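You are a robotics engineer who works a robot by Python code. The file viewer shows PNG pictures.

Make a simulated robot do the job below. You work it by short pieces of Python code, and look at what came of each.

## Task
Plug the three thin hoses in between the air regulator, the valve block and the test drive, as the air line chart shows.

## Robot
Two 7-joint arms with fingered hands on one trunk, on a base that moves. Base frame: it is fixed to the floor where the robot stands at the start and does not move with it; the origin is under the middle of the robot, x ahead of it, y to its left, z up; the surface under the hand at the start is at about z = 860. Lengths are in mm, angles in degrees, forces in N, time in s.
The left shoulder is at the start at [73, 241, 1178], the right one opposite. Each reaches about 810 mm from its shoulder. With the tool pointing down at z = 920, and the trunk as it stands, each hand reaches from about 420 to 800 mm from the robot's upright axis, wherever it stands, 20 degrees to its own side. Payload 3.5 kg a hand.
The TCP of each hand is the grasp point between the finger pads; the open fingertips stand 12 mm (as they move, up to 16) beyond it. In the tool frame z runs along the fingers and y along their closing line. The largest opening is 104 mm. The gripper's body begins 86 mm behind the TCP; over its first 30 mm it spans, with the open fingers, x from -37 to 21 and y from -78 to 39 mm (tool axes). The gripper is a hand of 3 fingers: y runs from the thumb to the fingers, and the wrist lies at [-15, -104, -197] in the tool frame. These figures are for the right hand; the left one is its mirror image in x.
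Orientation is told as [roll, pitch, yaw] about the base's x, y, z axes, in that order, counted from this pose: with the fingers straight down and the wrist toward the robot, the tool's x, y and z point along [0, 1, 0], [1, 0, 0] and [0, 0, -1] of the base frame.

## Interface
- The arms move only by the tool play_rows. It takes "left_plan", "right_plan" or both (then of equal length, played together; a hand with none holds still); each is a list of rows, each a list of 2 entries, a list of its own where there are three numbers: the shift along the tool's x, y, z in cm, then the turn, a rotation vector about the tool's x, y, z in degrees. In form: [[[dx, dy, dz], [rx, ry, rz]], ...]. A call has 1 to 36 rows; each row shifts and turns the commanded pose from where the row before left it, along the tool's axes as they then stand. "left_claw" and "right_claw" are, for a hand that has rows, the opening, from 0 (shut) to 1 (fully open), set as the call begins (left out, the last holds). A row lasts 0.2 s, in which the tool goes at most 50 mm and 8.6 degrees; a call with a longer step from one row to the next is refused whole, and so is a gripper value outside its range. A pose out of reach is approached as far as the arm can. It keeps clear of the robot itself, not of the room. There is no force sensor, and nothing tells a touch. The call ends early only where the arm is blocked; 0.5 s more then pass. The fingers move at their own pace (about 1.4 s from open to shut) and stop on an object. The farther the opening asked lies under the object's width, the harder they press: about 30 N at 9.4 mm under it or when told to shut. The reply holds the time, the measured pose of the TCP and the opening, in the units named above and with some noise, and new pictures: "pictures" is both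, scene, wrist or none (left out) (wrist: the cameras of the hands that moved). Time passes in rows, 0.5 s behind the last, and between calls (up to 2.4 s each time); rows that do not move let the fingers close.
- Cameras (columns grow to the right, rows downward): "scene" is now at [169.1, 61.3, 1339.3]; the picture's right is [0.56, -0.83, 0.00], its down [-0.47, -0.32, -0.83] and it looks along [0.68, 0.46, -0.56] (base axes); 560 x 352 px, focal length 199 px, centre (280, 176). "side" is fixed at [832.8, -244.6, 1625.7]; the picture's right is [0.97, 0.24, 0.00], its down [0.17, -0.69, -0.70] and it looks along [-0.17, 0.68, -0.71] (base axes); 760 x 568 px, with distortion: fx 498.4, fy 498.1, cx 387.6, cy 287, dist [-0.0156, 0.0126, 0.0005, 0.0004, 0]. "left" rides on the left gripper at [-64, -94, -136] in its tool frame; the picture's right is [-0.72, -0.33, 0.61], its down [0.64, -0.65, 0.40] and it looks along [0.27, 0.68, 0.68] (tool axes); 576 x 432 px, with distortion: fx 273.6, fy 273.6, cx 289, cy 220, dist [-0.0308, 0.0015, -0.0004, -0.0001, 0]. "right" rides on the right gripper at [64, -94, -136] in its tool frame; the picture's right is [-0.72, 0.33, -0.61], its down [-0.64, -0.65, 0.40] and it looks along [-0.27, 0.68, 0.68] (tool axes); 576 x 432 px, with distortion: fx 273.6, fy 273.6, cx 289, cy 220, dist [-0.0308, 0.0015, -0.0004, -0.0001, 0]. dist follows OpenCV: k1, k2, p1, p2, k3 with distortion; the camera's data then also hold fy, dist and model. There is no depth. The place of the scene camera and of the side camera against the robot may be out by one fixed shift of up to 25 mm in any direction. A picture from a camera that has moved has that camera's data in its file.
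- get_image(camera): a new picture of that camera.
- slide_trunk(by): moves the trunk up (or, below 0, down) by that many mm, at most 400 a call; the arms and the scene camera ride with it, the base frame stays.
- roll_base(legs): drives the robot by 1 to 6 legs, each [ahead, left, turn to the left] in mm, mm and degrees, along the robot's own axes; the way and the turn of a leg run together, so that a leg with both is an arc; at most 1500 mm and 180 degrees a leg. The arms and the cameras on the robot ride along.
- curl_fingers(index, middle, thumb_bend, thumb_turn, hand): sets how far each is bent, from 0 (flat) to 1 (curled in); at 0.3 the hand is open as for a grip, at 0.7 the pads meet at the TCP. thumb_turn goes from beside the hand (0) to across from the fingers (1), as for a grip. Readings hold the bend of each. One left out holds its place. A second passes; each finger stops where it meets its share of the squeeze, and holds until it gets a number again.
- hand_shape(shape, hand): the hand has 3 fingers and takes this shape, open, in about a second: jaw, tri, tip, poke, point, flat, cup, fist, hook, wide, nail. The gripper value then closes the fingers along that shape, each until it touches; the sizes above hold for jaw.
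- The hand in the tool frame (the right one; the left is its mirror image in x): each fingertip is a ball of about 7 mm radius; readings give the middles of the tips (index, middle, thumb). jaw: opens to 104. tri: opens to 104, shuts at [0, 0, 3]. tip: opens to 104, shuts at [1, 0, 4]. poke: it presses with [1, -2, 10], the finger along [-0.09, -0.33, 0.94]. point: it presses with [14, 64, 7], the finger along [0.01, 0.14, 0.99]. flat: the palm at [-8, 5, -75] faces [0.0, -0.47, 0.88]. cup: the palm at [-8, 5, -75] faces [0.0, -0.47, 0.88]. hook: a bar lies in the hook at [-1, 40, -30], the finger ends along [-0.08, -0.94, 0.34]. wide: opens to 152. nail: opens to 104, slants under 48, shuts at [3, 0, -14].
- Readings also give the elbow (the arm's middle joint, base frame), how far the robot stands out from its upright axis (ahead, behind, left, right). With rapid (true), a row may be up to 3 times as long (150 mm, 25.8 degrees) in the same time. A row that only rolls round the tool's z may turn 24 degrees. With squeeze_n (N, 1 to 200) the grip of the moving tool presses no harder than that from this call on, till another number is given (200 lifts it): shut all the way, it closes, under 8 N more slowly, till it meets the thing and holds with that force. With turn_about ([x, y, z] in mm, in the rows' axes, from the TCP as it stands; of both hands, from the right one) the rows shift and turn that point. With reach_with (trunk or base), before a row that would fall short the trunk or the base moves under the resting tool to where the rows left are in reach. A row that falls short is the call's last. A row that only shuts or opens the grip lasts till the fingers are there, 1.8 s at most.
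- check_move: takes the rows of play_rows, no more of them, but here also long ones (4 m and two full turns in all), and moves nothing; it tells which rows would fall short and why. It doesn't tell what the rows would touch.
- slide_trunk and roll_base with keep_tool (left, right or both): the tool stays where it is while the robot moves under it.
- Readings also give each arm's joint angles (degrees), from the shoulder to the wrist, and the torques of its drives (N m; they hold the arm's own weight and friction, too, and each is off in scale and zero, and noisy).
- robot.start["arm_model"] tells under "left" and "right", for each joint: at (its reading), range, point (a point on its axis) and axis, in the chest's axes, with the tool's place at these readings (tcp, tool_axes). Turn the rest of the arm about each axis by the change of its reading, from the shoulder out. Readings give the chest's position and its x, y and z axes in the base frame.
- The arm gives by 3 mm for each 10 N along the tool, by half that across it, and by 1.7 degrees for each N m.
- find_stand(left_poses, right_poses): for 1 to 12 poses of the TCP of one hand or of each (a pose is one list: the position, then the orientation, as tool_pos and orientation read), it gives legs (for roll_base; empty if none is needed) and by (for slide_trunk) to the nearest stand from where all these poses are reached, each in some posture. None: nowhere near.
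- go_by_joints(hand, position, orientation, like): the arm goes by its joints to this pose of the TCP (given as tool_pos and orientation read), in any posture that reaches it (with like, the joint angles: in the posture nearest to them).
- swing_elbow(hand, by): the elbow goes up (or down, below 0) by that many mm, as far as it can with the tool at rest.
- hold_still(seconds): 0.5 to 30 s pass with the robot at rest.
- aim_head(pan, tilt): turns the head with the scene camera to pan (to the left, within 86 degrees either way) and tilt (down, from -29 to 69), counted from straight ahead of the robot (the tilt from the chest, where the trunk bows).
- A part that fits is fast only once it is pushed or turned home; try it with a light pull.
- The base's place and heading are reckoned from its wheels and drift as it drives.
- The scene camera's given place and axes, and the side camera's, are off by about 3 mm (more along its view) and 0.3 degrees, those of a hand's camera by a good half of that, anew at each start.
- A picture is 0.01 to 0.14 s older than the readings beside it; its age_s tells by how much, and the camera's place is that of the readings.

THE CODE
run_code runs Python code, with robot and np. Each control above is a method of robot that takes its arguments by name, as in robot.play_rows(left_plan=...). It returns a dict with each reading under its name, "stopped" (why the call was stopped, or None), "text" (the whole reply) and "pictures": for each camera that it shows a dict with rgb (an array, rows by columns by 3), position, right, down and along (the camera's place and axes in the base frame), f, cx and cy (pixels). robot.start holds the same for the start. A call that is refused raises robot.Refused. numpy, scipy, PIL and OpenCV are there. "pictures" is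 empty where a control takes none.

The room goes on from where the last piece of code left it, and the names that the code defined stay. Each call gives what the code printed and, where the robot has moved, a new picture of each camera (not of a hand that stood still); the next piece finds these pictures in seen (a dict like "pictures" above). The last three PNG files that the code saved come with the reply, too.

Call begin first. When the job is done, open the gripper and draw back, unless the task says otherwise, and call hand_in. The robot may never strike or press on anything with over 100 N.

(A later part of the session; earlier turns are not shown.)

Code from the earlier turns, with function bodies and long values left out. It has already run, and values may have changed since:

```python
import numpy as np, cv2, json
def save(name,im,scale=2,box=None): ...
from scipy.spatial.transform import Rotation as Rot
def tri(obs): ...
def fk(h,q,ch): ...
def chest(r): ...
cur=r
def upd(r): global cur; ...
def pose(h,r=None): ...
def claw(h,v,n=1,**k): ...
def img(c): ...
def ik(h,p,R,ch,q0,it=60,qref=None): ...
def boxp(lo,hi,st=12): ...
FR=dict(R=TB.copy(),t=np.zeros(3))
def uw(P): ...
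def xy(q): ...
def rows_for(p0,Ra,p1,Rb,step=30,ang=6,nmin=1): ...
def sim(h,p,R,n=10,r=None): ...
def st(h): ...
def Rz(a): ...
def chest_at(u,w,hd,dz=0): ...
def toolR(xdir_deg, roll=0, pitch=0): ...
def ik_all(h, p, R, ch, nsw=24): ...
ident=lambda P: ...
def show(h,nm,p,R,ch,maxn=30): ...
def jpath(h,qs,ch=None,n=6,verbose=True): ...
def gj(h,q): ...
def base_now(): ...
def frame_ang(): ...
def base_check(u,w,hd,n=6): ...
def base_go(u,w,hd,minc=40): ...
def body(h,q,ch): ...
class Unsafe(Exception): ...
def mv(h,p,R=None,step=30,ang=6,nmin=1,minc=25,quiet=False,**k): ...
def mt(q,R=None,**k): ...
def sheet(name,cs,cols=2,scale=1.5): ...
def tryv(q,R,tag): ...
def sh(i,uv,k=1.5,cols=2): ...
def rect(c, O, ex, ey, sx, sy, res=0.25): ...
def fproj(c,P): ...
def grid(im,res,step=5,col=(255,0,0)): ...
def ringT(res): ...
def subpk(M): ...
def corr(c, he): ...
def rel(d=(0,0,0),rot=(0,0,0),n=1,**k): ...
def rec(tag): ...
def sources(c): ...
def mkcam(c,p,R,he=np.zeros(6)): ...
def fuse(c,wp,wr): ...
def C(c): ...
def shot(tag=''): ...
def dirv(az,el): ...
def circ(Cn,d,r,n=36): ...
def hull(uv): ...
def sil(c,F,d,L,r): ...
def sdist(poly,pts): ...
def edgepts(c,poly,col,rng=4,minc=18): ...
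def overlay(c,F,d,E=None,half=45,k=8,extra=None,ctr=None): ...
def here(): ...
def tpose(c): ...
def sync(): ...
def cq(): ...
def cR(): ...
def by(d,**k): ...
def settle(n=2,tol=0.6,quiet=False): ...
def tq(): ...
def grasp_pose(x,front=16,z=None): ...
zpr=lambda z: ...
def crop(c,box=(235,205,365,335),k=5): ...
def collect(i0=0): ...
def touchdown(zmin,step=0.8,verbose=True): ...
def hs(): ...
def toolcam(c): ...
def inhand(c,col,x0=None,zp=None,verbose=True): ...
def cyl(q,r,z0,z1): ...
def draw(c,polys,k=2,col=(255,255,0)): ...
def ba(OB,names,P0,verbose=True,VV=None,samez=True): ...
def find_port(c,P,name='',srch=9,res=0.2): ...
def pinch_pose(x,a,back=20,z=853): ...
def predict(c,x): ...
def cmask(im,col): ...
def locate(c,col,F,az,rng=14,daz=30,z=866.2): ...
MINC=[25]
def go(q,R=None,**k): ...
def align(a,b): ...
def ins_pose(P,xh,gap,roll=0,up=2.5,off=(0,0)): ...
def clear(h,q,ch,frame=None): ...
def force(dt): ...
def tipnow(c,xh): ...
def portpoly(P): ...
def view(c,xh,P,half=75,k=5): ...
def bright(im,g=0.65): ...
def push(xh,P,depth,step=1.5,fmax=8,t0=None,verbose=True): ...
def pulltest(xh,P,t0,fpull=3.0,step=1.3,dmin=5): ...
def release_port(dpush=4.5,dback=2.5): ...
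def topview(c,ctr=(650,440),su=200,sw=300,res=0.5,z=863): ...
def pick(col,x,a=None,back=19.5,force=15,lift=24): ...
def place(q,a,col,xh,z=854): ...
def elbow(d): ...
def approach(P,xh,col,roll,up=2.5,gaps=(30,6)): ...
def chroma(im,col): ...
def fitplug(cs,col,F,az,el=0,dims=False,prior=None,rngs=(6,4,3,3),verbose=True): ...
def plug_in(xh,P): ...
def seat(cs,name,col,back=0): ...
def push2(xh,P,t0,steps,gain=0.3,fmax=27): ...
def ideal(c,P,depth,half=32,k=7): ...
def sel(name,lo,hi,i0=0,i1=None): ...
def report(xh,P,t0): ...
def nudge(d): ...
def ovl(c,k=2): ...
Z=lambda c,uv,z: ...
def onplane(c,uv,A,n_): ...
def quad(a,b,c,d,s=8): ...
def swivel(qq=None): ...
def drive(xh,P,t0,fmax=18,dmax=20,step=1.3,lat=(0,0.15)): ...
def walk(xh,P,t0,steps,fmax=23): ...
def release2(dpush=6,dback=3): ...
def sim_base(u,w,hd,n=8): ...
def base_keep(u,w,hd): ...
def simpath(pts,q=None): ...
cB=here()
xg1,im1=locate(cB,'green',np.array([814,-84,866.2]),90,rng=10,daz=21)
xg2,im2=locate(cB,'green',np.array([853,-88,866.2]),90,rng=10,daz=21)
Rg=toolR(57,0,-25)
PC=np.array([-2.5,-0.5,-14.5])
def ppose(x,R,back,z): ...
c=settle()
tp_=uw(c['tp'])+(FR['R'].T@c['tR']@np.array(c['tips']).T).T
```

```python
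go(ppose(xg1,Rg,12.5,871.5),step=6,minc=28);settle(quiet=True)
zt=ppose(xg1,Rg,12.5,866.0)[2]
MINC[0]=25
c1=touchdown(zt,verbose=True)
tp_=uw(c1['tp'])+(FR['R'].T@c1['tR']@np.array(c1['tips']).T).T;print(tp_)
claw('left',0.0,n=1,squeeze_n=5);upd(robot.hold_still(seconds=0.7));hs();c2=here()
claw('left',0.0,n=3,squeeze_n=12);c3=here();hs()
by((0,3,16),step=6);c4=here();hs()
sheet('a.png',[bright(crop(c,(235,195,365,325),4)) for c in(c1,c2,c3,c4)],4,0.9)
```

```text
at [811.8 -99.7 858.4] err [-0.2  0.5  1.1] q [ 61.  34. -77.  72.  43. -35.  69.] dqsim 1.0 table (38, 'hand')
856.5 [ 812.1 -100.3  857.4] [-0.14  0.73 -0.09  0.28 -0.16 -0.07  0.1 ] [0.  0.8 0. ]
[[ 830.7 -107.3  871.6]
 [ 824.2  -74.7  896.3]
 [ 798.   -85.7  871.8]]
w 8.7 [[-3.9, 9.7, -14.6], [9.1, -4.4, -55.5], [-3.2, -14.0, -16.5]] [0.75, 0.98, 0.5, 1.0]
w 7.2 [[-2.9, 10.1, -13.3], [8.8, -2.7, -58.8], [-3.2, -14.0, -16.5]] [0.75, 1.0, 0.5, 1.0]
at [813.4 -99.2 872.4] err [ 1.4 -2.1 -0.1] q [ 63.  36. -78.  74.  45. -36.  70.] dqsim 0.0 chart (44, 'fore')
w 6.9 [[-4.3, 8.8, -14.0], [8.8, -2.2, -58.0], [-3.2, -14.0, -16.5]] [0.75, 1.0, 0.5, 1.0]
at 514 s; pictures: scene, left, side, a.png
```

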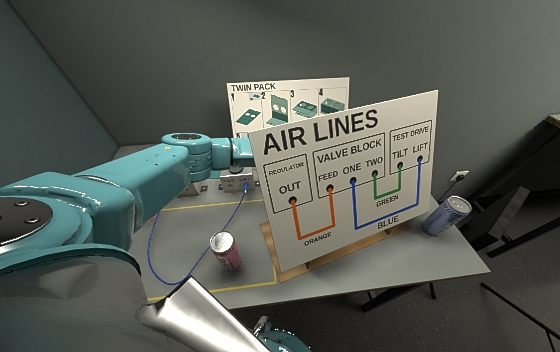

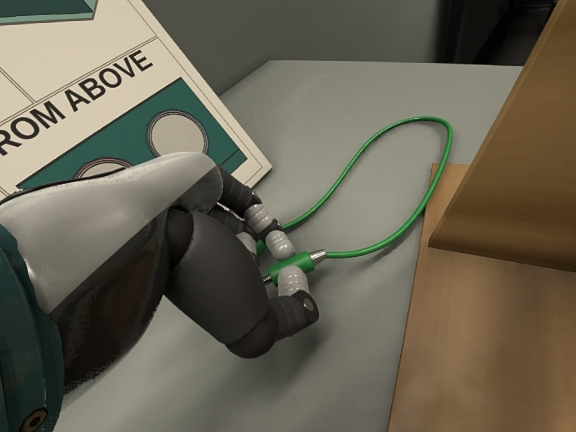

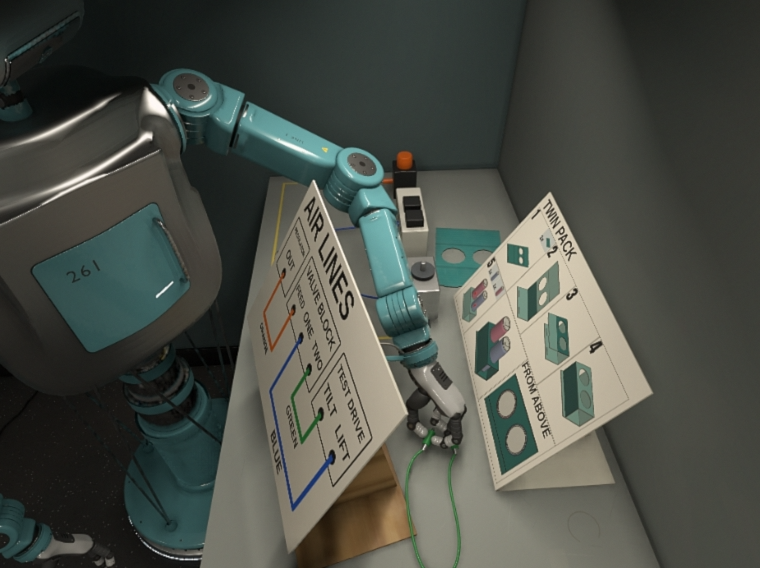

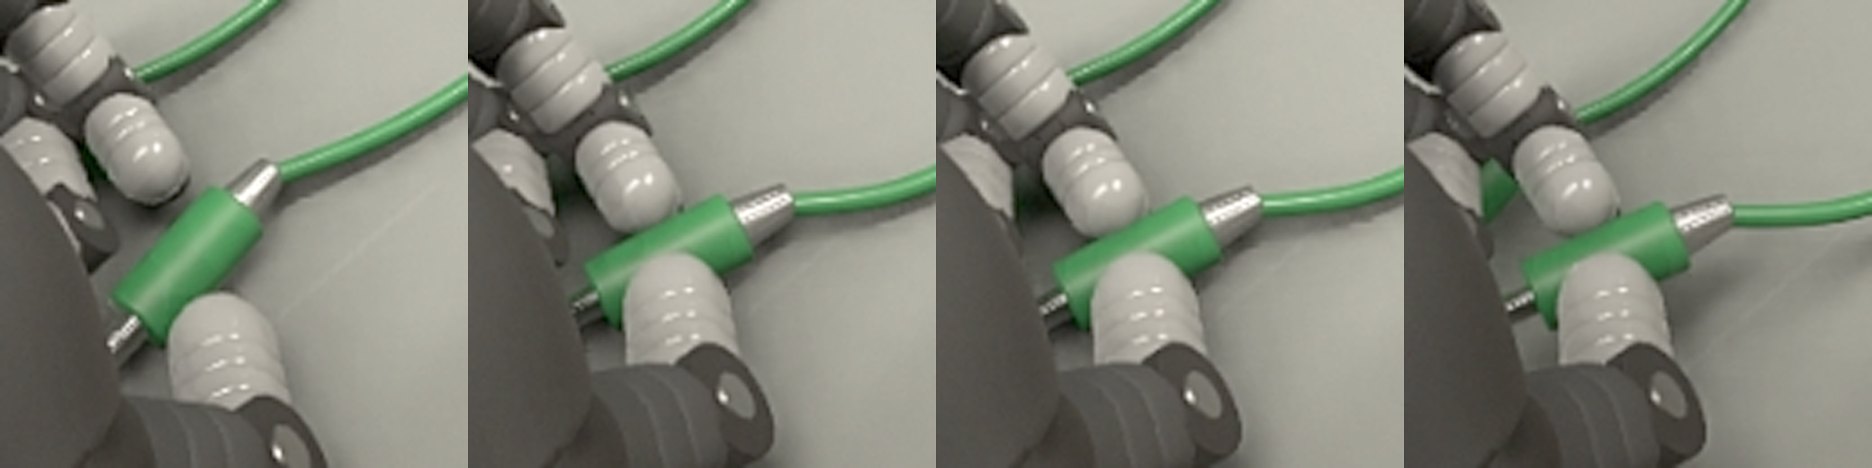

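```python
go(ppose(xg1,Rg,12.5,871.0),step=5)
claw('left',0.22);hs();c0=here()
go(ppose(xg1,Rg,12.5,867.3)+[0.5,0.8,0],step=2,quiet=True);c1=here()
tips=lambda c:uw(c['tp'])+(FR['R'].T@c['tR']@np.array(c['tips']).T).T
print(tips(c1))
if tips(c1)[[0,2],2].mean()>868.3: by((0,0,-1),quiet=True);c1=here();print(tips(c1))
claw('left',0.0,n=1,squeeze_n=5);upd(robot.hold_still(seconds=0.7));hs();c2=here()
claw('left',0.0,n=3,squeeze_n=14);c3=here();hs()
by((0,3,18),step=6);c4=here();hs()
sheet('a.png',[bright(crop(c,(235,195,365,325),4)) for c in(c0,c1,c3,c4)],4,0.9)
```

```text
at [ 812.3 -101.2  858.2] err [ 0.3 -1.1  1.4] q [ 62.  34. -78.  71.  44. -34.  69.] dqsim 0.0 table (38, 'hand')
w 23.7 [[-2.7, 18.8, -14.0], [8.8, -3.7, -46.9], [-2.8, -19.7, -15.5]] [0.71, 0.93, 0.5, 1.0]
[[ 830.3 -107.4  867.6]
 [ 824.1  -74.4  893.5]
 [ 798.7  -85.9  869.1]]
[[ 830.6 -107.4  867.7]
 [ 824.4  -74.4  893.6]
 [ 799.4  -86.4  868. ]]
w 10.5 [[-2.7, 11.6, -14.5], [8.5, -3.9, -52.0], [-2.7, -13.0, -16.4]] [0.74, 0.96, 0.5, 1.0]
w 7.7 [[-4.9, 9.7, -14.2], [8.9, -3.1, -58.4], [-3.2, -11.7, -16.3]] [0.75, 1.0, 0.5, 1.0]
at [813.6 -97.8 868.8] err [ 1.1 -1.5 -1.3] q [ 62.  36. -78.  74.  45. -36.  69.] dqsim 0.0 chart (44, 'fore')
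w 6.7 [[-4.3, 9.6, -12.7], [9.2, -2.9, -59.1], [-2.8, -12.7, -15.6]] [0.74, 1.0, 0.5, 1.0]
at 522 s; pictures: scene, left, side, a.png
```

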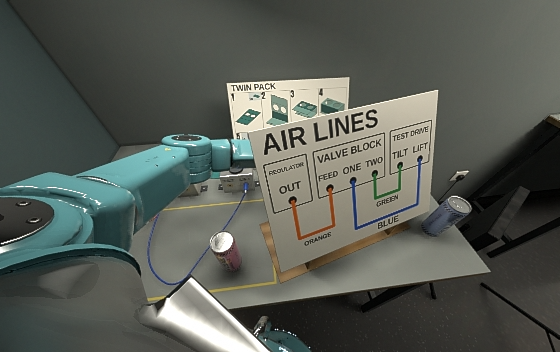

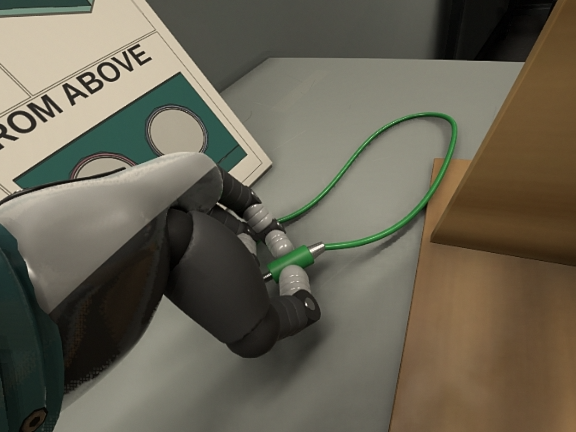

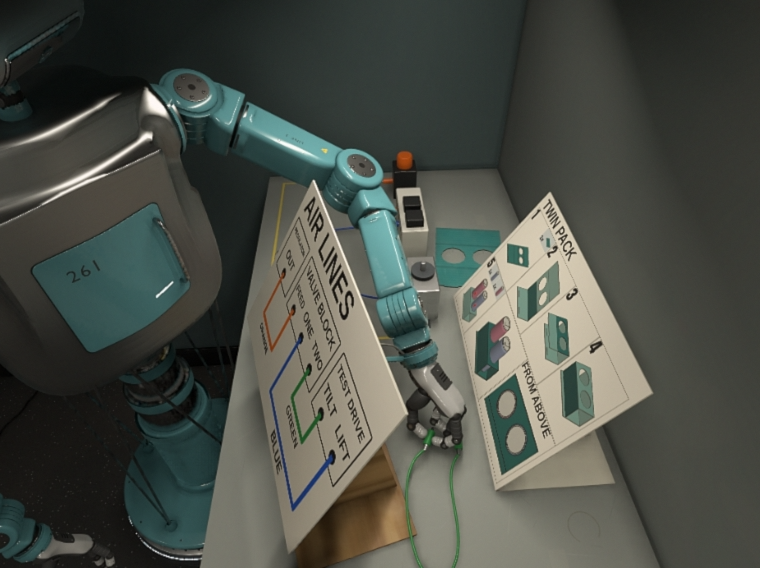

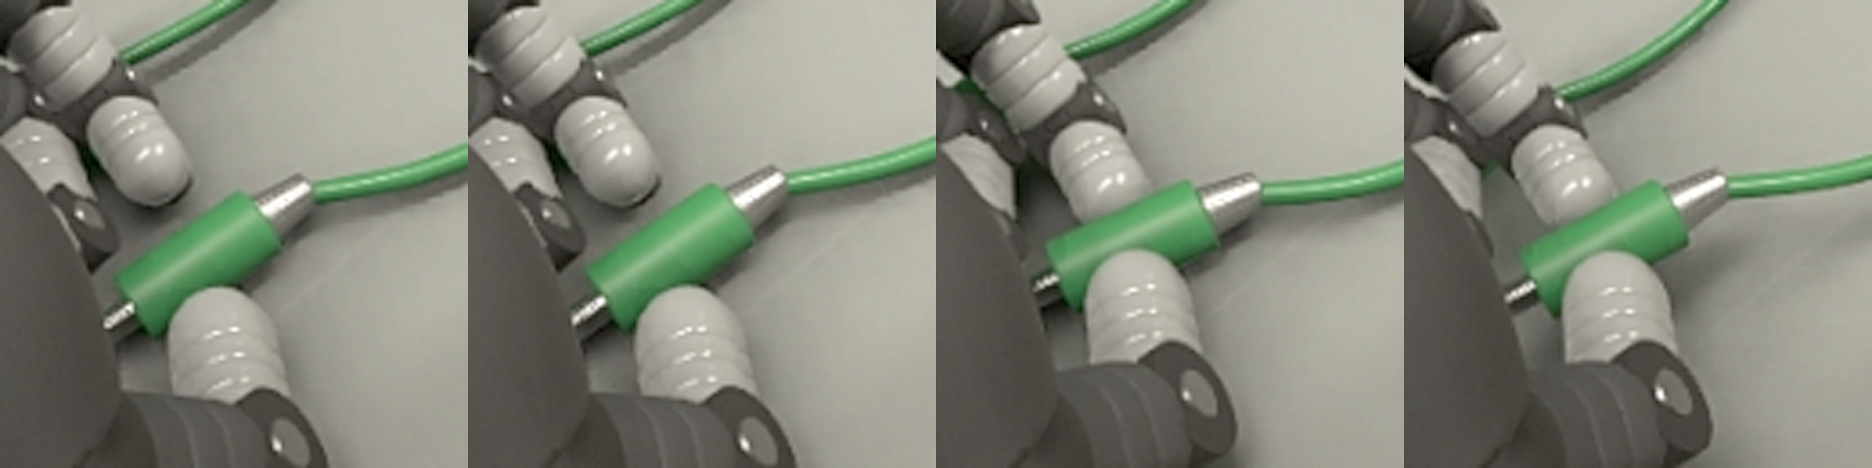

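```python
simpath([((818,-40,895),Rg),((815,30,925),Rg),((790,90,945),toolR(50,0,-20)),((765,160,965),toolR(45,0,-15))])
go((818,-40,895),step=10,minc=30)
go((815,30,925),step=10,minc=30);hs();c=here()
```

```text
[818 -40 895] [ 62.  48. -77.  87.  46. -37.  70.] sw 84 0.0 {'chart': (48, 'fore'), 'poster': (63, 'fing'), 'table': (52, 'hand'), 'dev': (68, 'fore')}
[815  30 925] [ 61.  62. -76. 101.  49. -37.  70.] sw 89 0.0 {'chart': (44, 'cam'), 'poster': (74, 'fing'), 'table': (78, 'hand'), 'dev': (70, 'fore')}
[790  90 945] [ 62.  74. -77. 113.  54. -38.  61.] sw 95 0.0 {'chart': (36, 'cam'), 'dev': (75, 'cam')}
[765 160 965] [ 62.  88. -78. 125.  58. -36.  53.] sw 101 0.0 {'chart': (47, 'cam'), 'dev': (85, 'cam')}
at [818.8 -42.2 894.8] err [ 0.8 -2.2 -0.2] q [ 63.  48. -78.  87.  46. -37.  71.] dqsim 1.0 chart (66, 'fore')
at [815.8  30.8 924.6] err [ 0.8  0.8 -0.4] q [ 61.  62. -76. 102.  49. -37.  71.] dqsim 1.0 chart (43, 'cam')
w 6.7 [[-4.3, 9.6, -12.7], [9.2, -2.9, -59.1], [-3.9, -13.0, -15.0]] [0.74, 1.0, 0.5, 1.0]
at 526 s; pictures: scene, left, side
```

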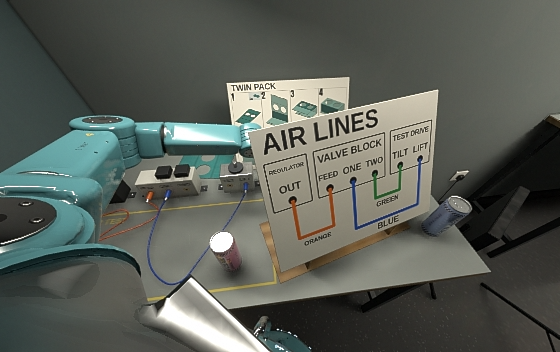

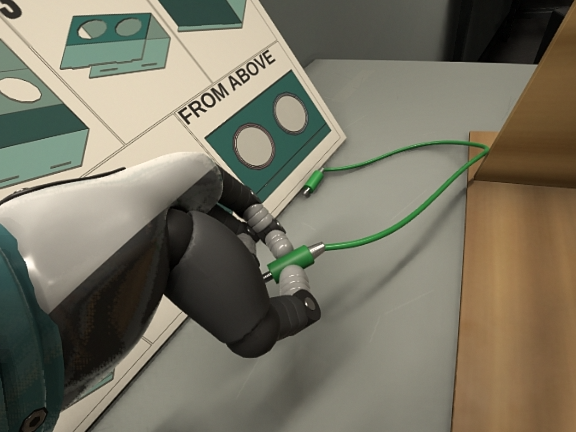

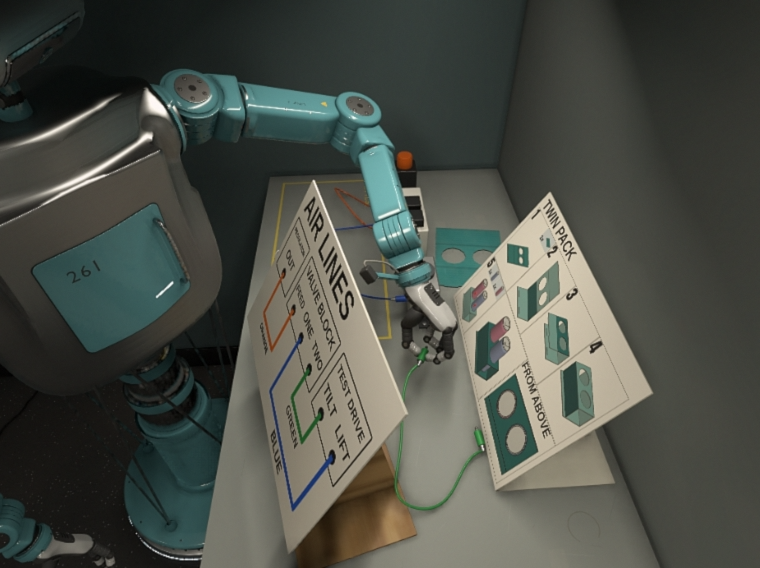

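```python
go((790,90,945),toolR(50,0,-20),step=10,minc=30);c1=here()
go((765,160,965),toolR(45,0,-15),step=10,minc=30);hs();c2=here()
save('a.png',c1['rgb'],1)
```

```text
at [789.8  88.9 946.2] err [-0.2 -1.1  1.2] q [ 62.  74. -77. 113.  55. -38.  60.] dqsim 1.0 chart (42, 'cam')
at [766.  159.3 964.6] err [ 1.  -0.7 -0.4] q [ 60.  88. -77. 124.  59. -36.  52.] dqsim 1.0 chart (51, 'cam')
w 7.3 [[-3.8, 10.2, -14.6], [9.2, -2.9, -59.1], [-2.4, -12.7, -15.1]] [0.75, 1.0, 0.5, 1.0]
at 530 s; pictures: scene, left, side, a.png
```

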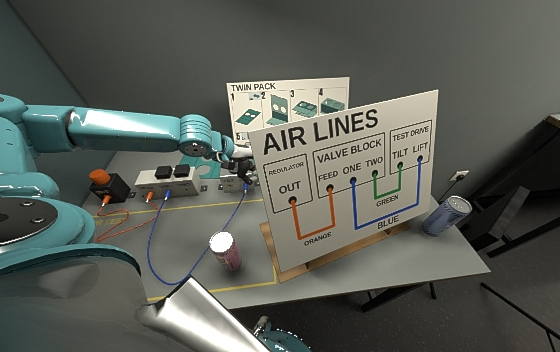

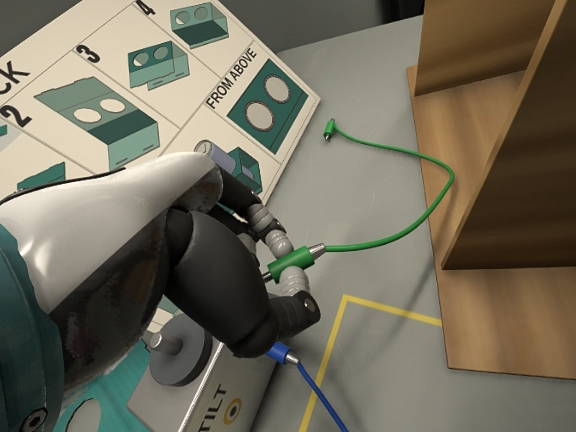

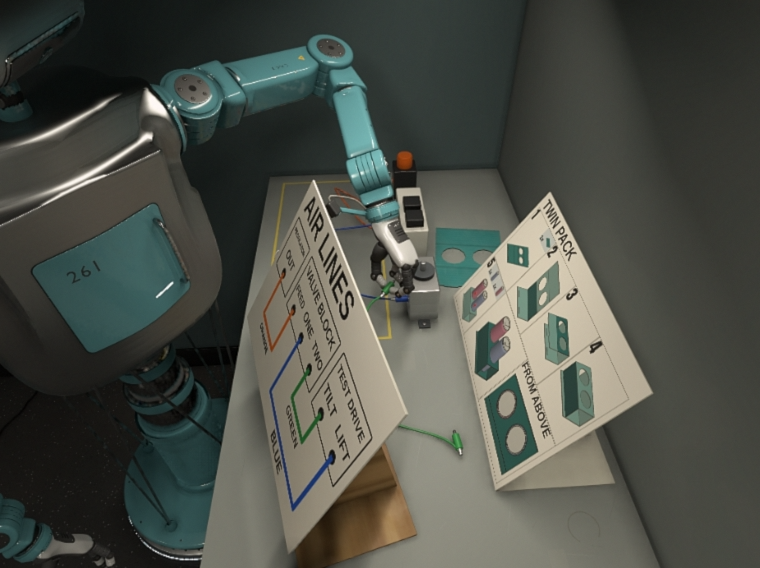

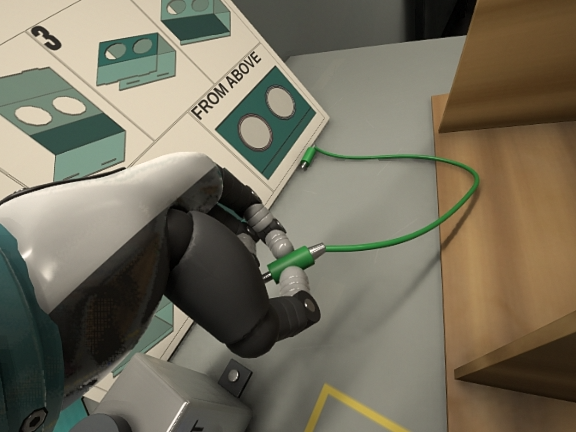

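```python
simpath([((765,210,965),toolR(55,0,-10)),((765,260,960),toolR(60,0,-5))])
go((765,210,965),toolR(55,0,-10),step=10,minc=30)
go((765,260,960),toolR(60,0,-5),step=10,minc=30);hs();c2=here()
sim_base(241,126,-10.4,6)
```

```text
[765 210 965] [ 59.  96. -79. 133.  43. -41.  70.] sw 106 0.0 {'chart': (52, 'cam')}
[765 260 960] [ 58. 103. -83. 136.  35. -42.  76.] sw 111 0.0 {'chart': (64, 'cam'), 'wall': (84, 'upper')}
at [765.2 210.4 964.8] err [ 0.2  0.4 -0.2] q [ 58.  96. -79. 133.  43. -40.  70.] dqsim 1.0 chart (60, 'cam')
at [764.6 258.8 959.2] err [-0.4 -1.2 -0.8] q [ 57. 103. -81. 136.  36. -42.  75.] dqsim 1.0 chart (85, 'cam')
w 7.9 [[-2.6, 9.6, -13.8], [9.2, -2.9, -59.1], [-2.4, -12.7, -15.1]] [0.75, 1.0, 0.5, 1.0]
[ 57.  96. -78. 133.  41. -45.  69.] 0.0 elb [ 610.  585. 1262.] {'chart': (86, 'cam'), 'can': (101, 'cam'), 'wall': (78, 'upper')} R {}
[ 58.  89. -75. 130.  45. -47.  62.] 0.0 elb [ 597.  588. 1241.] {'chart': (86, 'cam'), 'can': (101, 'cam'), 'wall': (75, 'upper')} R {}
[ 60.  81. -74. 126.  48. -50.  56.] 0.0 elb [ 582.  588. 1220.] {'chart': (86, 'cam'), 'can': (101, 'cam'), 'wall': (75, 'upper')} R {}
[ 62.  74. -73. 122.  51. -52.  50.] 0.0 elb [ 567.  585. 1203.] {'chart': (86, 'cam'), 'can': (101, 'cam'), 'wall': (78, 'upper')} R {}
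[ 64.  67. -73. 118.  53. -53.  45.] 0.0 elb [ 551.  578. 1189.] {'chart': (86, 'cam'), 'can': (101, 'cam'), 'wall': (85, 'upper')} R {}
[ 66.  60. -74. 113.  56. -54.  39.] 0.0 elb [ 535.  569. 1178.] {'chart': (86, 'cam'), 'can': (101, 'cam'), 'wall': (94, 'upper')} R {}
at 533 s; pictures: scene, left, side
```

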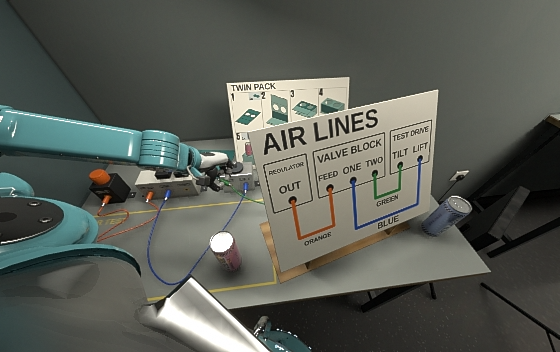

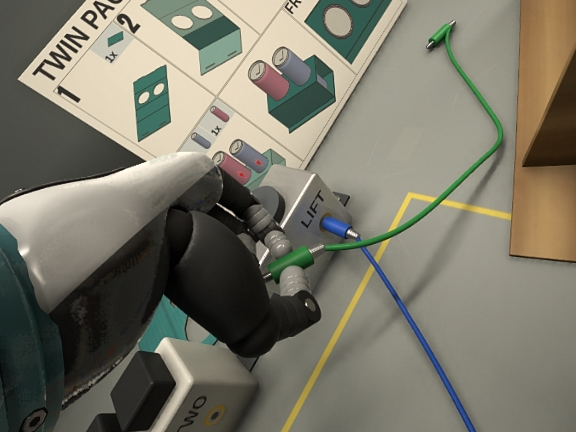

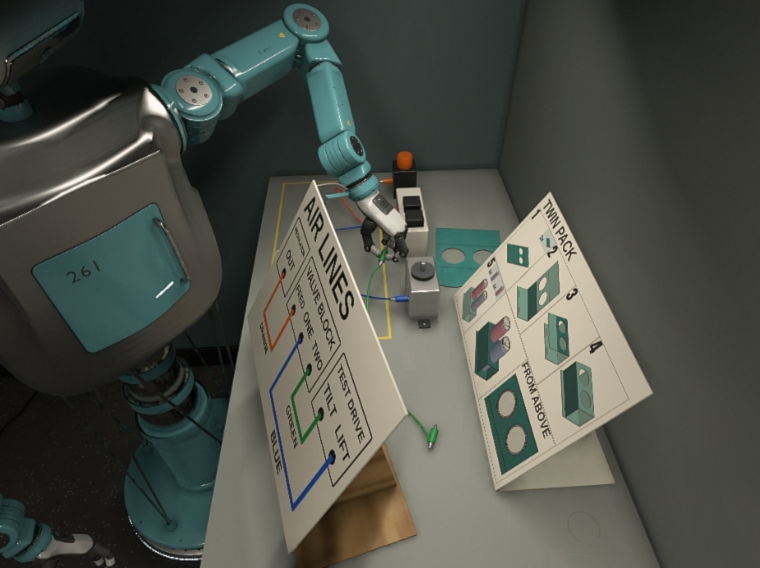

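```python
base_keep(241,130,-42)
base_keep(241,126,-10.4)
hs()
simpath([((790,230,1050),toolR(85,0,0)),((800,230,1200),toolR(85,0,0)),((800,250,1300),toolR(85,0,0)),((780,400,1310),toolR(70,0,0))])
```

```text
base [243.  130.5] -42.5 None
left uwz [764.4 258.7 959.8] o [ -5.2   0.1 -12.4] q [ 57.3 114.5 -89.3 134.8  35.1 -28.3  70.4] w 7.9 elb [ 579.7  536.3 1320.4]
    {'chart': (86, 'cam'), 'poster': (164, 'fing'), 'can': (101, 'cam'), 'can2': (541, 'cam'), 'wall': (126, 'upper'), 'table': (148, 'hand'), 'dev': (146, 'cam')}
121
base [237.7 122.2] -10.2 None
left uwz [764.9 260.3 960.3] o [ -5.1   0.4 -12. ] q [ 64.6  59.8 -72.3 112.2  55.2 -54.2  38.7] w 7.9 elb [ 530.6  569.  1178.1]
    {'chart': (87, 'cam'), 'poster': (164, 'fing'), 'can': (100, 'cam'), 'can2': (541, 'cam'), 'wall': (94, 'upper'), 'table': (146, 'hand'), 'dev': (145, 'cam')}
83
w 7.9 [[-2.6, 9.6, -13.8], [9.2, -2.9, -59.1], [-2.4, -12.7, -15.1]] [0.75, 1.0, 0.5, 1.0]
[ 790  230 1050] [ 77.  46. -69. 114.  47. -87.  67.] sw 76 0.0 {'chart': (8, 'cam')}
[ 800  230 1200] [  94.   41.  -61.  104.   62. -101.   58.] sw 70 0.0 {'chart': (4, 'cam')}
[ 800  250 1300] [ 106.   37.  -58.   93.   67. -108.   50.] sw 66 0.0 {}
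[ 780  400 1310] [ 103.   59.  -48.   93.   81. -104.   19.] sw 54 0.0 {}
at 540 s; pictures: scene, right, side
```

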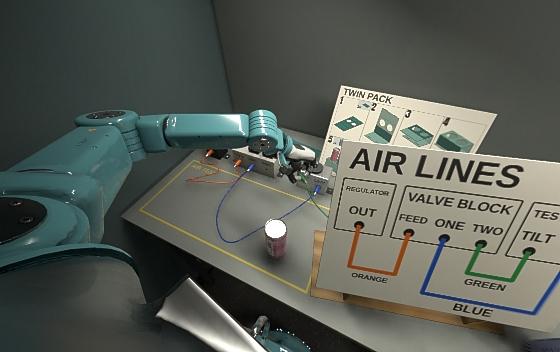

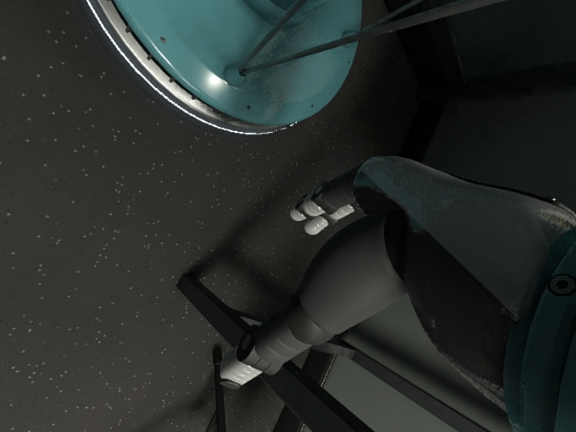

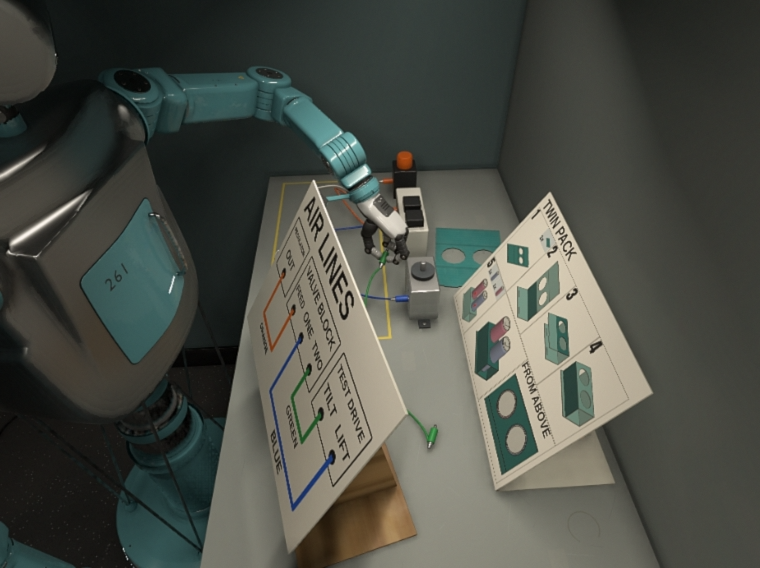

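```python
pts=[((760,285,1050),toolR(68,0,0)),((760,285,1150),toolR(68,0,0)),((760,280,1230),toolR(68,0,0)),((760,280,1300),toolR(68,0,0))]
simpath(pts)
go(*pts[0],step=10,minc=35);go(*pts[1],step=10,minc=35);hs();c=here()
```

```text
[ 760  285 1050] [ 75.  63. -68. 121.  58. -72.  47.] sw 80 0.0 {'chart': (63, 'cam'), 'wall': (84, 'upper')}
[ 760  285 1150] [ 87.  60. -62. 118.  71. -84.  43.] sw 74 0.0 {'chart': (61, 'cam'), 'wall': (84, 'upper')}
[ 760  280 1230] [ 97.  55. -58. 111.  78. -94.  41.] sw 69 0.0 {}
[ 760  280 1300] [ 106.   49.  -56.  101.   81. -102.   37.] sw 65 0.0 {}
at [ 760.2  285.8 1050.9] err [0.2 0.8 0.9] q [ 74.  63. -66. 121.  58. -72.  46.] dqsim 1.0 chart (64, 'cam')
at [ 760.2  284.2 1149.6] err [ 0.2 -0.8 -0.4] q [ 86.  60. -61. 119.  70. -84.  43.] dqsim 1.0 chart (88, 'cam')
w 7.9 [[-2.6, 9.6, -13.8], [9.2, -2.9, -59.1], [-2.4, -12.7, -15.1]] [0.75, 1.0, 0.5, 1.0]
at 545 s; pictures: scene, left, side
```

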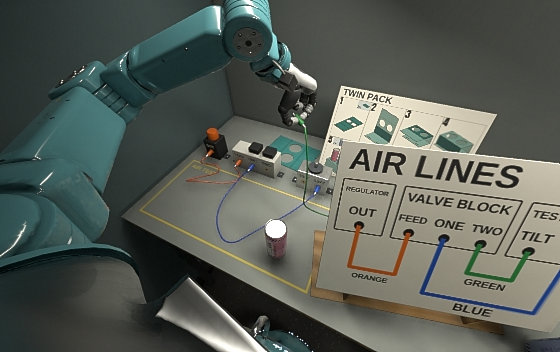

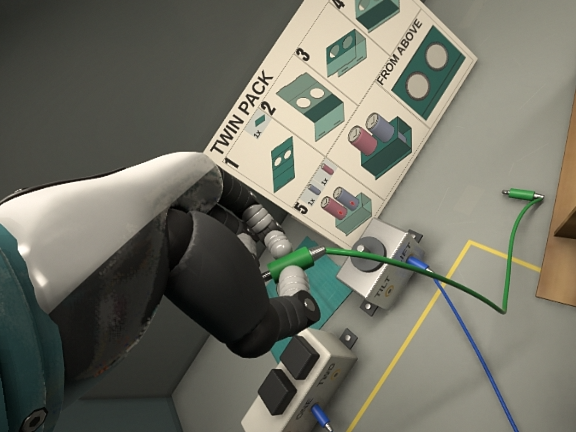

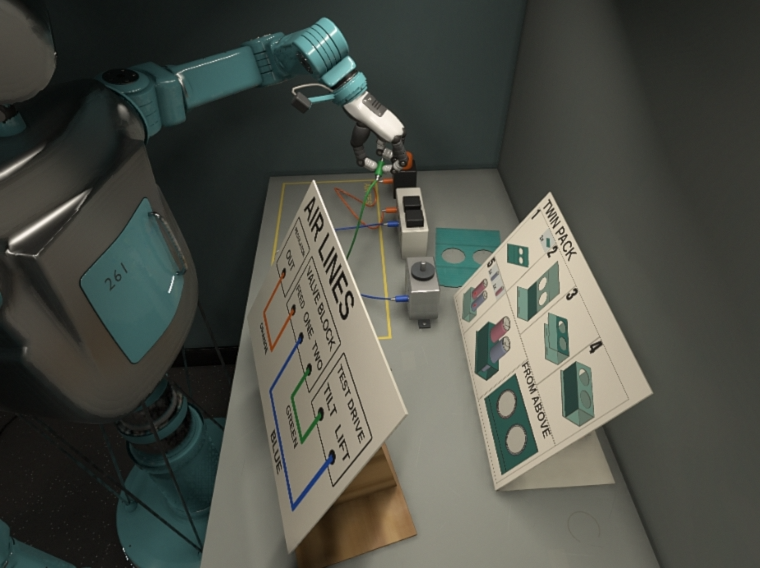

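```python
go(*pts[2],step=8,minc=35);c1=here();s1=img('scene')
go(*pts[3],step=8,minc=35);upd(robot.hold_still(seconds=1.5));hs();c2=here()
save('a.png',np.hstack([c1['rgb'],c2['rgb']]),1.5)
```

```text
at [ 760.3  279.4 1231.9] err [ 0.3 -0.6  1.9] q [ 96.  54. -57. 111.  77. -94.  40.] dqsim 1.0 wall (118, 'upper')
at [ 760.6  279.  1300.9] err [ 0.6 -1.   0.9] q [ 106.   48.  -56.  101.   81. -102.   37.] dqsim 1.0 wall (141, 'upper')
w 7.8 [[-2.6, 9.6, -13.8], [9.2, -2.9, -59.1], [-2.2, -12.8, -14.7]] [0.75, 1.0, 0.5, 1.0]
at 553 s; pictures: scene, left, side, a.png
```

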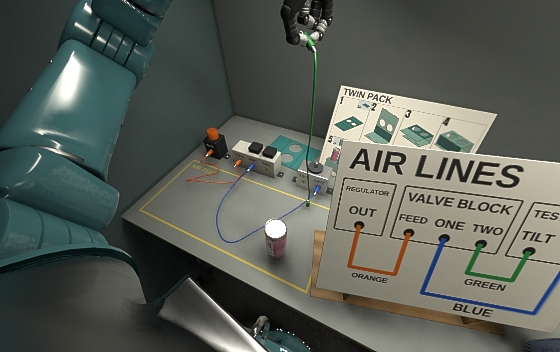

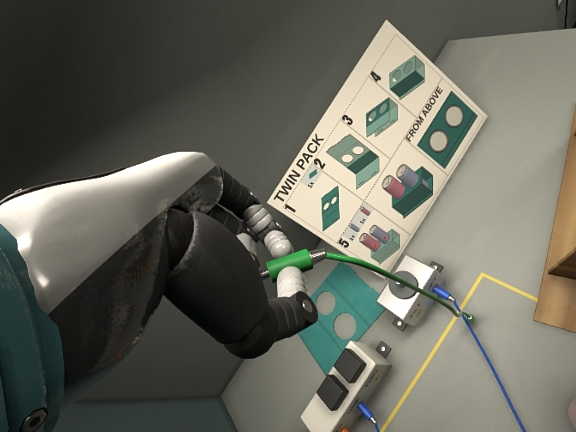

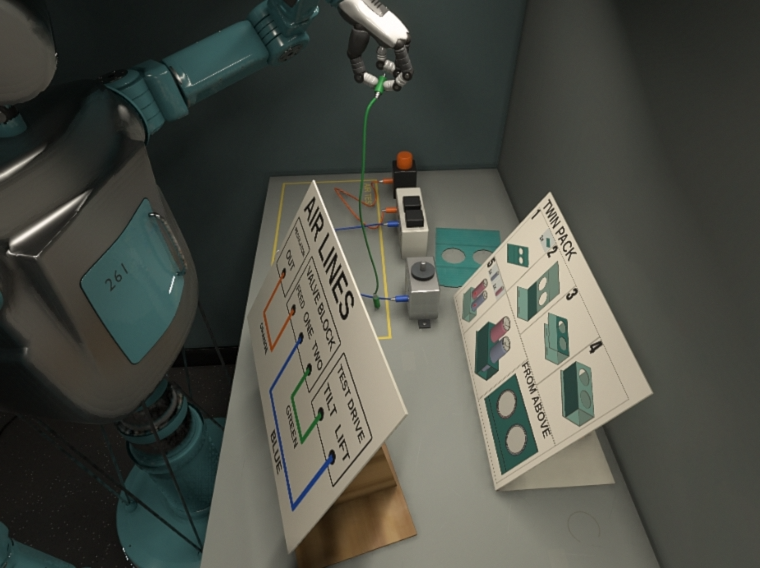

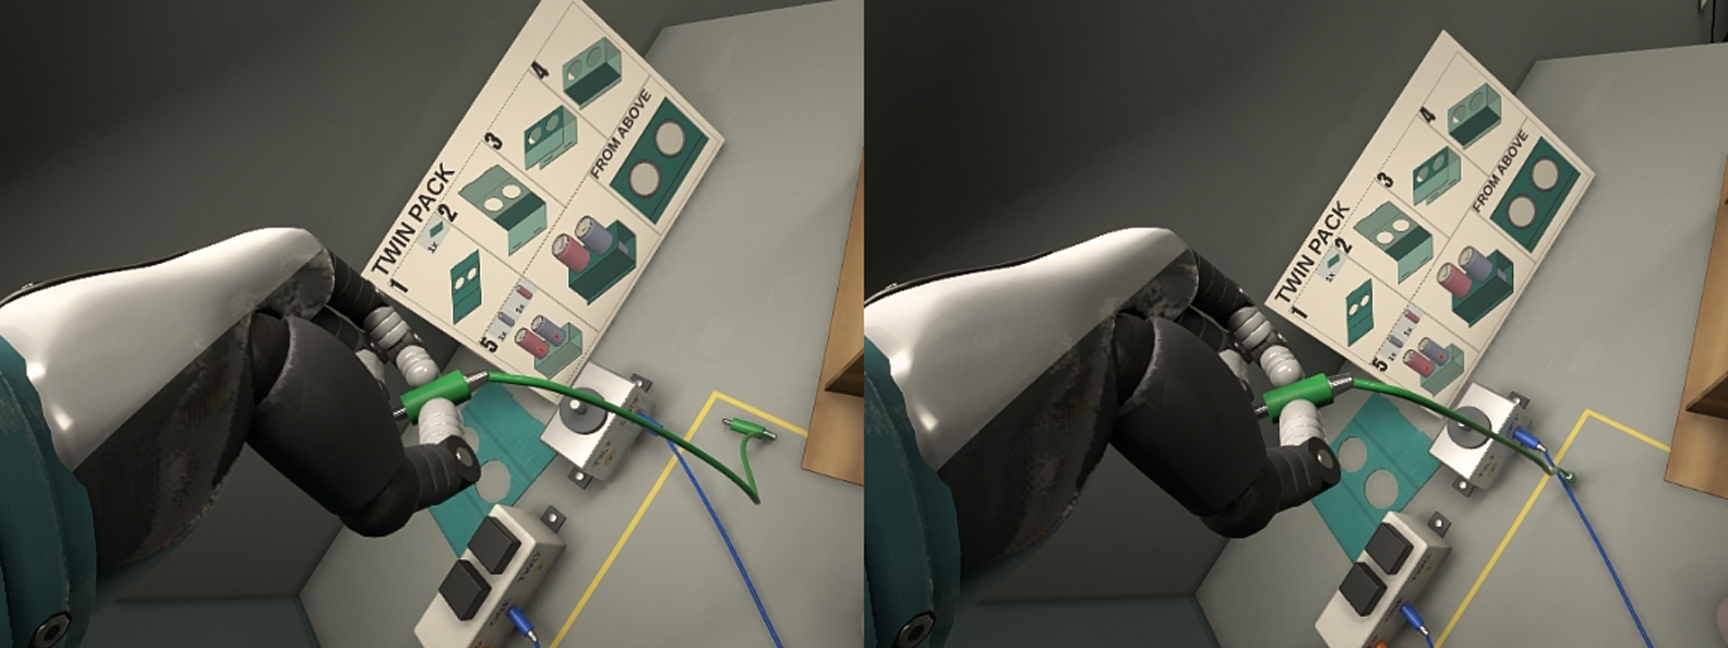

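```python
sc=img('scene');sd=img('side')
ims=[crop(c1,(470,255,540,325),8),crop(c2,(435,280,505,350),8),crop(sc,(275,165,345,235),8),crop(sd,(345,260,415,330),8)]
sheet('a.png',[bright(i,0.8) for i in ims],2,1)
print(uw(tri([(c2,(471,318)),(sc,(307,205))])[0]))
```

```text
[745.5 226.1 850. ]
at 553 s; pictures: a.png
```

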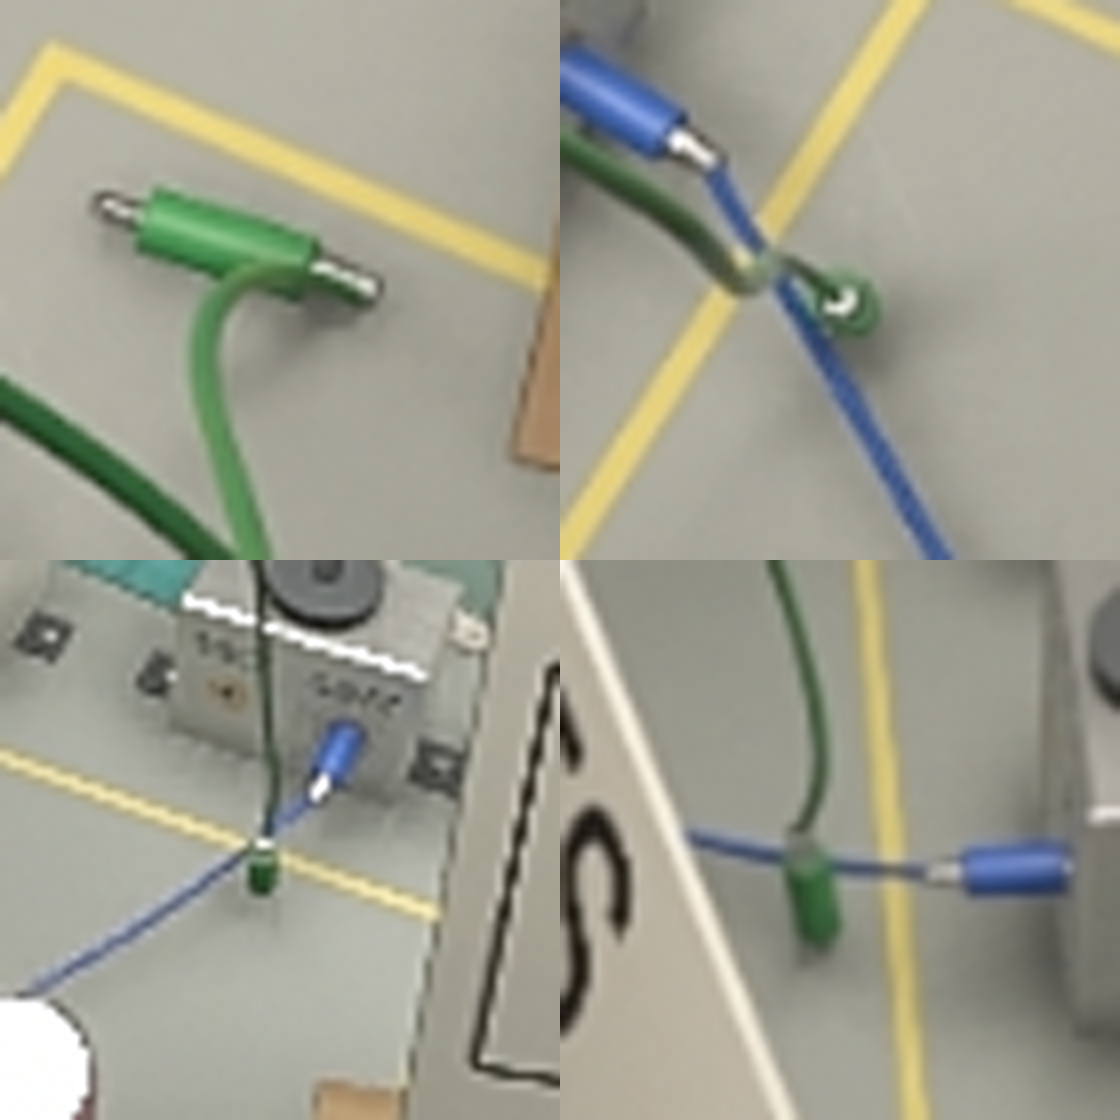

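```python
go((760,280,1358),step=6,minc=35)
pts=[((780,350,1358),toolR(45,0,0)),((790,350,1358),toolR(20,0,0)),((790,350,1295),toolR(20)),((735,375,1240),toolR(15)),((650,400,1110),toolR(10,0,-10)),((670,405,980),toolR(0,0,-20)),((725,395,870),toolR(-5,0,-25))]
simpath(pts);print(swivel())
```

```text
at [ 759.4  279.5 1358.6] err [-0.6 -0.5  0.6] q [ 116.   44.  -59.   90.   84. -106.   33.] dqsim 4.0 wall (159, 'upper')
[ 780  350 1358] [ 113.   50.  -54.   76.   93. -104.   -2.] sw 52 0.0 {}
[ 790  350 1358] [ 114.   42.  -52.   58.  100. -110.  -31.] sw 48 0.0 {}
[ 790  350 1295] [ 103.   50.  -51.   72.  103. -103.  -29.] sw 53 0.0 {}
[ 735  375 1240] [ 90.  64. -47.  91. 111. -97. -30.] sw 59 0.0 {'wall': (78, 'upper')}
[ 650  400 1110] [ 67.  85. -52. 109. 124. -80. -43.] sw 82 0.0 {'wall': (25, 'upper')}
[670 405 980] [ 59.  70. -61.  88. 120. -85. -62.] sw 86 0.0 {'wall': (27, 'upper')}
[725 395 870] [ 61.  44. -67.  45. 112. -94. -83.] sw 82 0.1 {'wall': (66, 'upper'), 'table': (50, 'hand'), 'dev': (4, 'cam')}
63
at 555 s; pictures: scene, left, side
```

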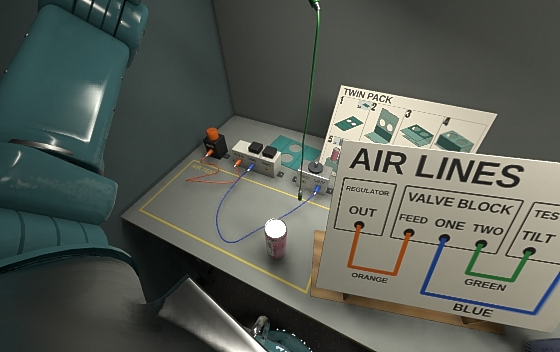

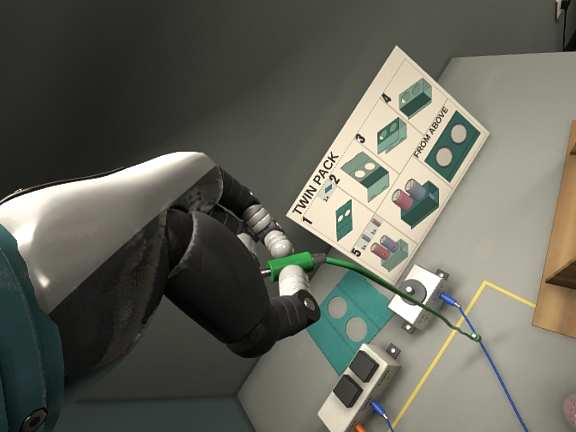

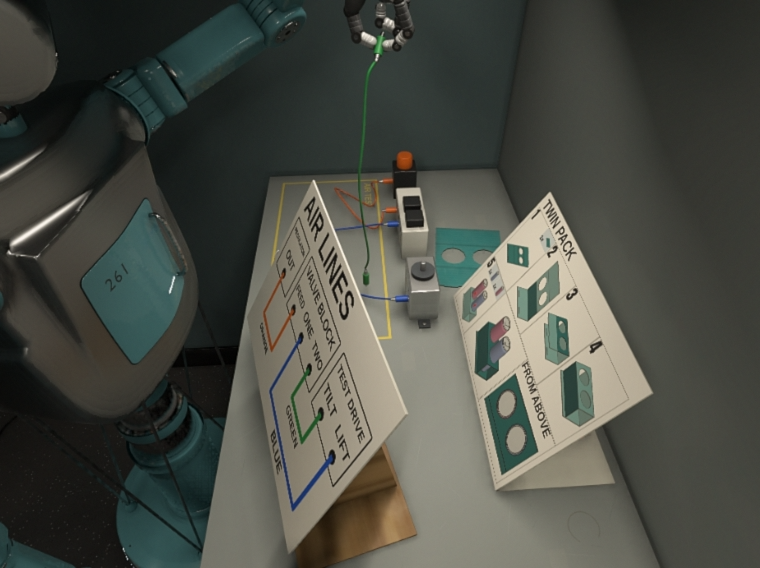

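```python
go(*pts[0],step=8,ang=2.5,minc=35);go((785,345,1358),toolR(25),step=8,ang=2.5,minc=35)
go((785,345,1312),step=8);upd(robot.hold_still(seconds=1.5));hs();c=here();sc=img('scene')
print(swivel())
sheet('a.png',[bright(i,0.8) for i in[crop(c,(235,195,365,325),4),crop(sc,(225,120,355,250),4)]],2,1)
```

```text
at [ 781.7  349.4 1358.9] err [ 1.7 -0.6  0.9] q [ 113.   49.  -54.   76.   94. -104.   -2.] dqsim 0.0 wall (134, 'upper')
at [ 785.5  346.  1359.5] err [0.5 1.  1.5] q [ 113.   44.  -52.   63.   99. -108.  -24.] dqsim 1.0 wall (158, 'upper')
at [ 785.1  344.  1313.4] err [ 0.1 -1.   1.4] q [ 105.   50.  -51.   74.  101. -103.  -22.] dqsim 0.0 wall (135, 'upper')
w 7.6 [[-2.6, 9.6, -13.8], [9.2, -2.9, -59.1], [-2.8, -13.7, -14.9]] [0.75, 1.0, 0.5, 1.0]
53
at 566 s; pictures: scene, left, side, a.png
```

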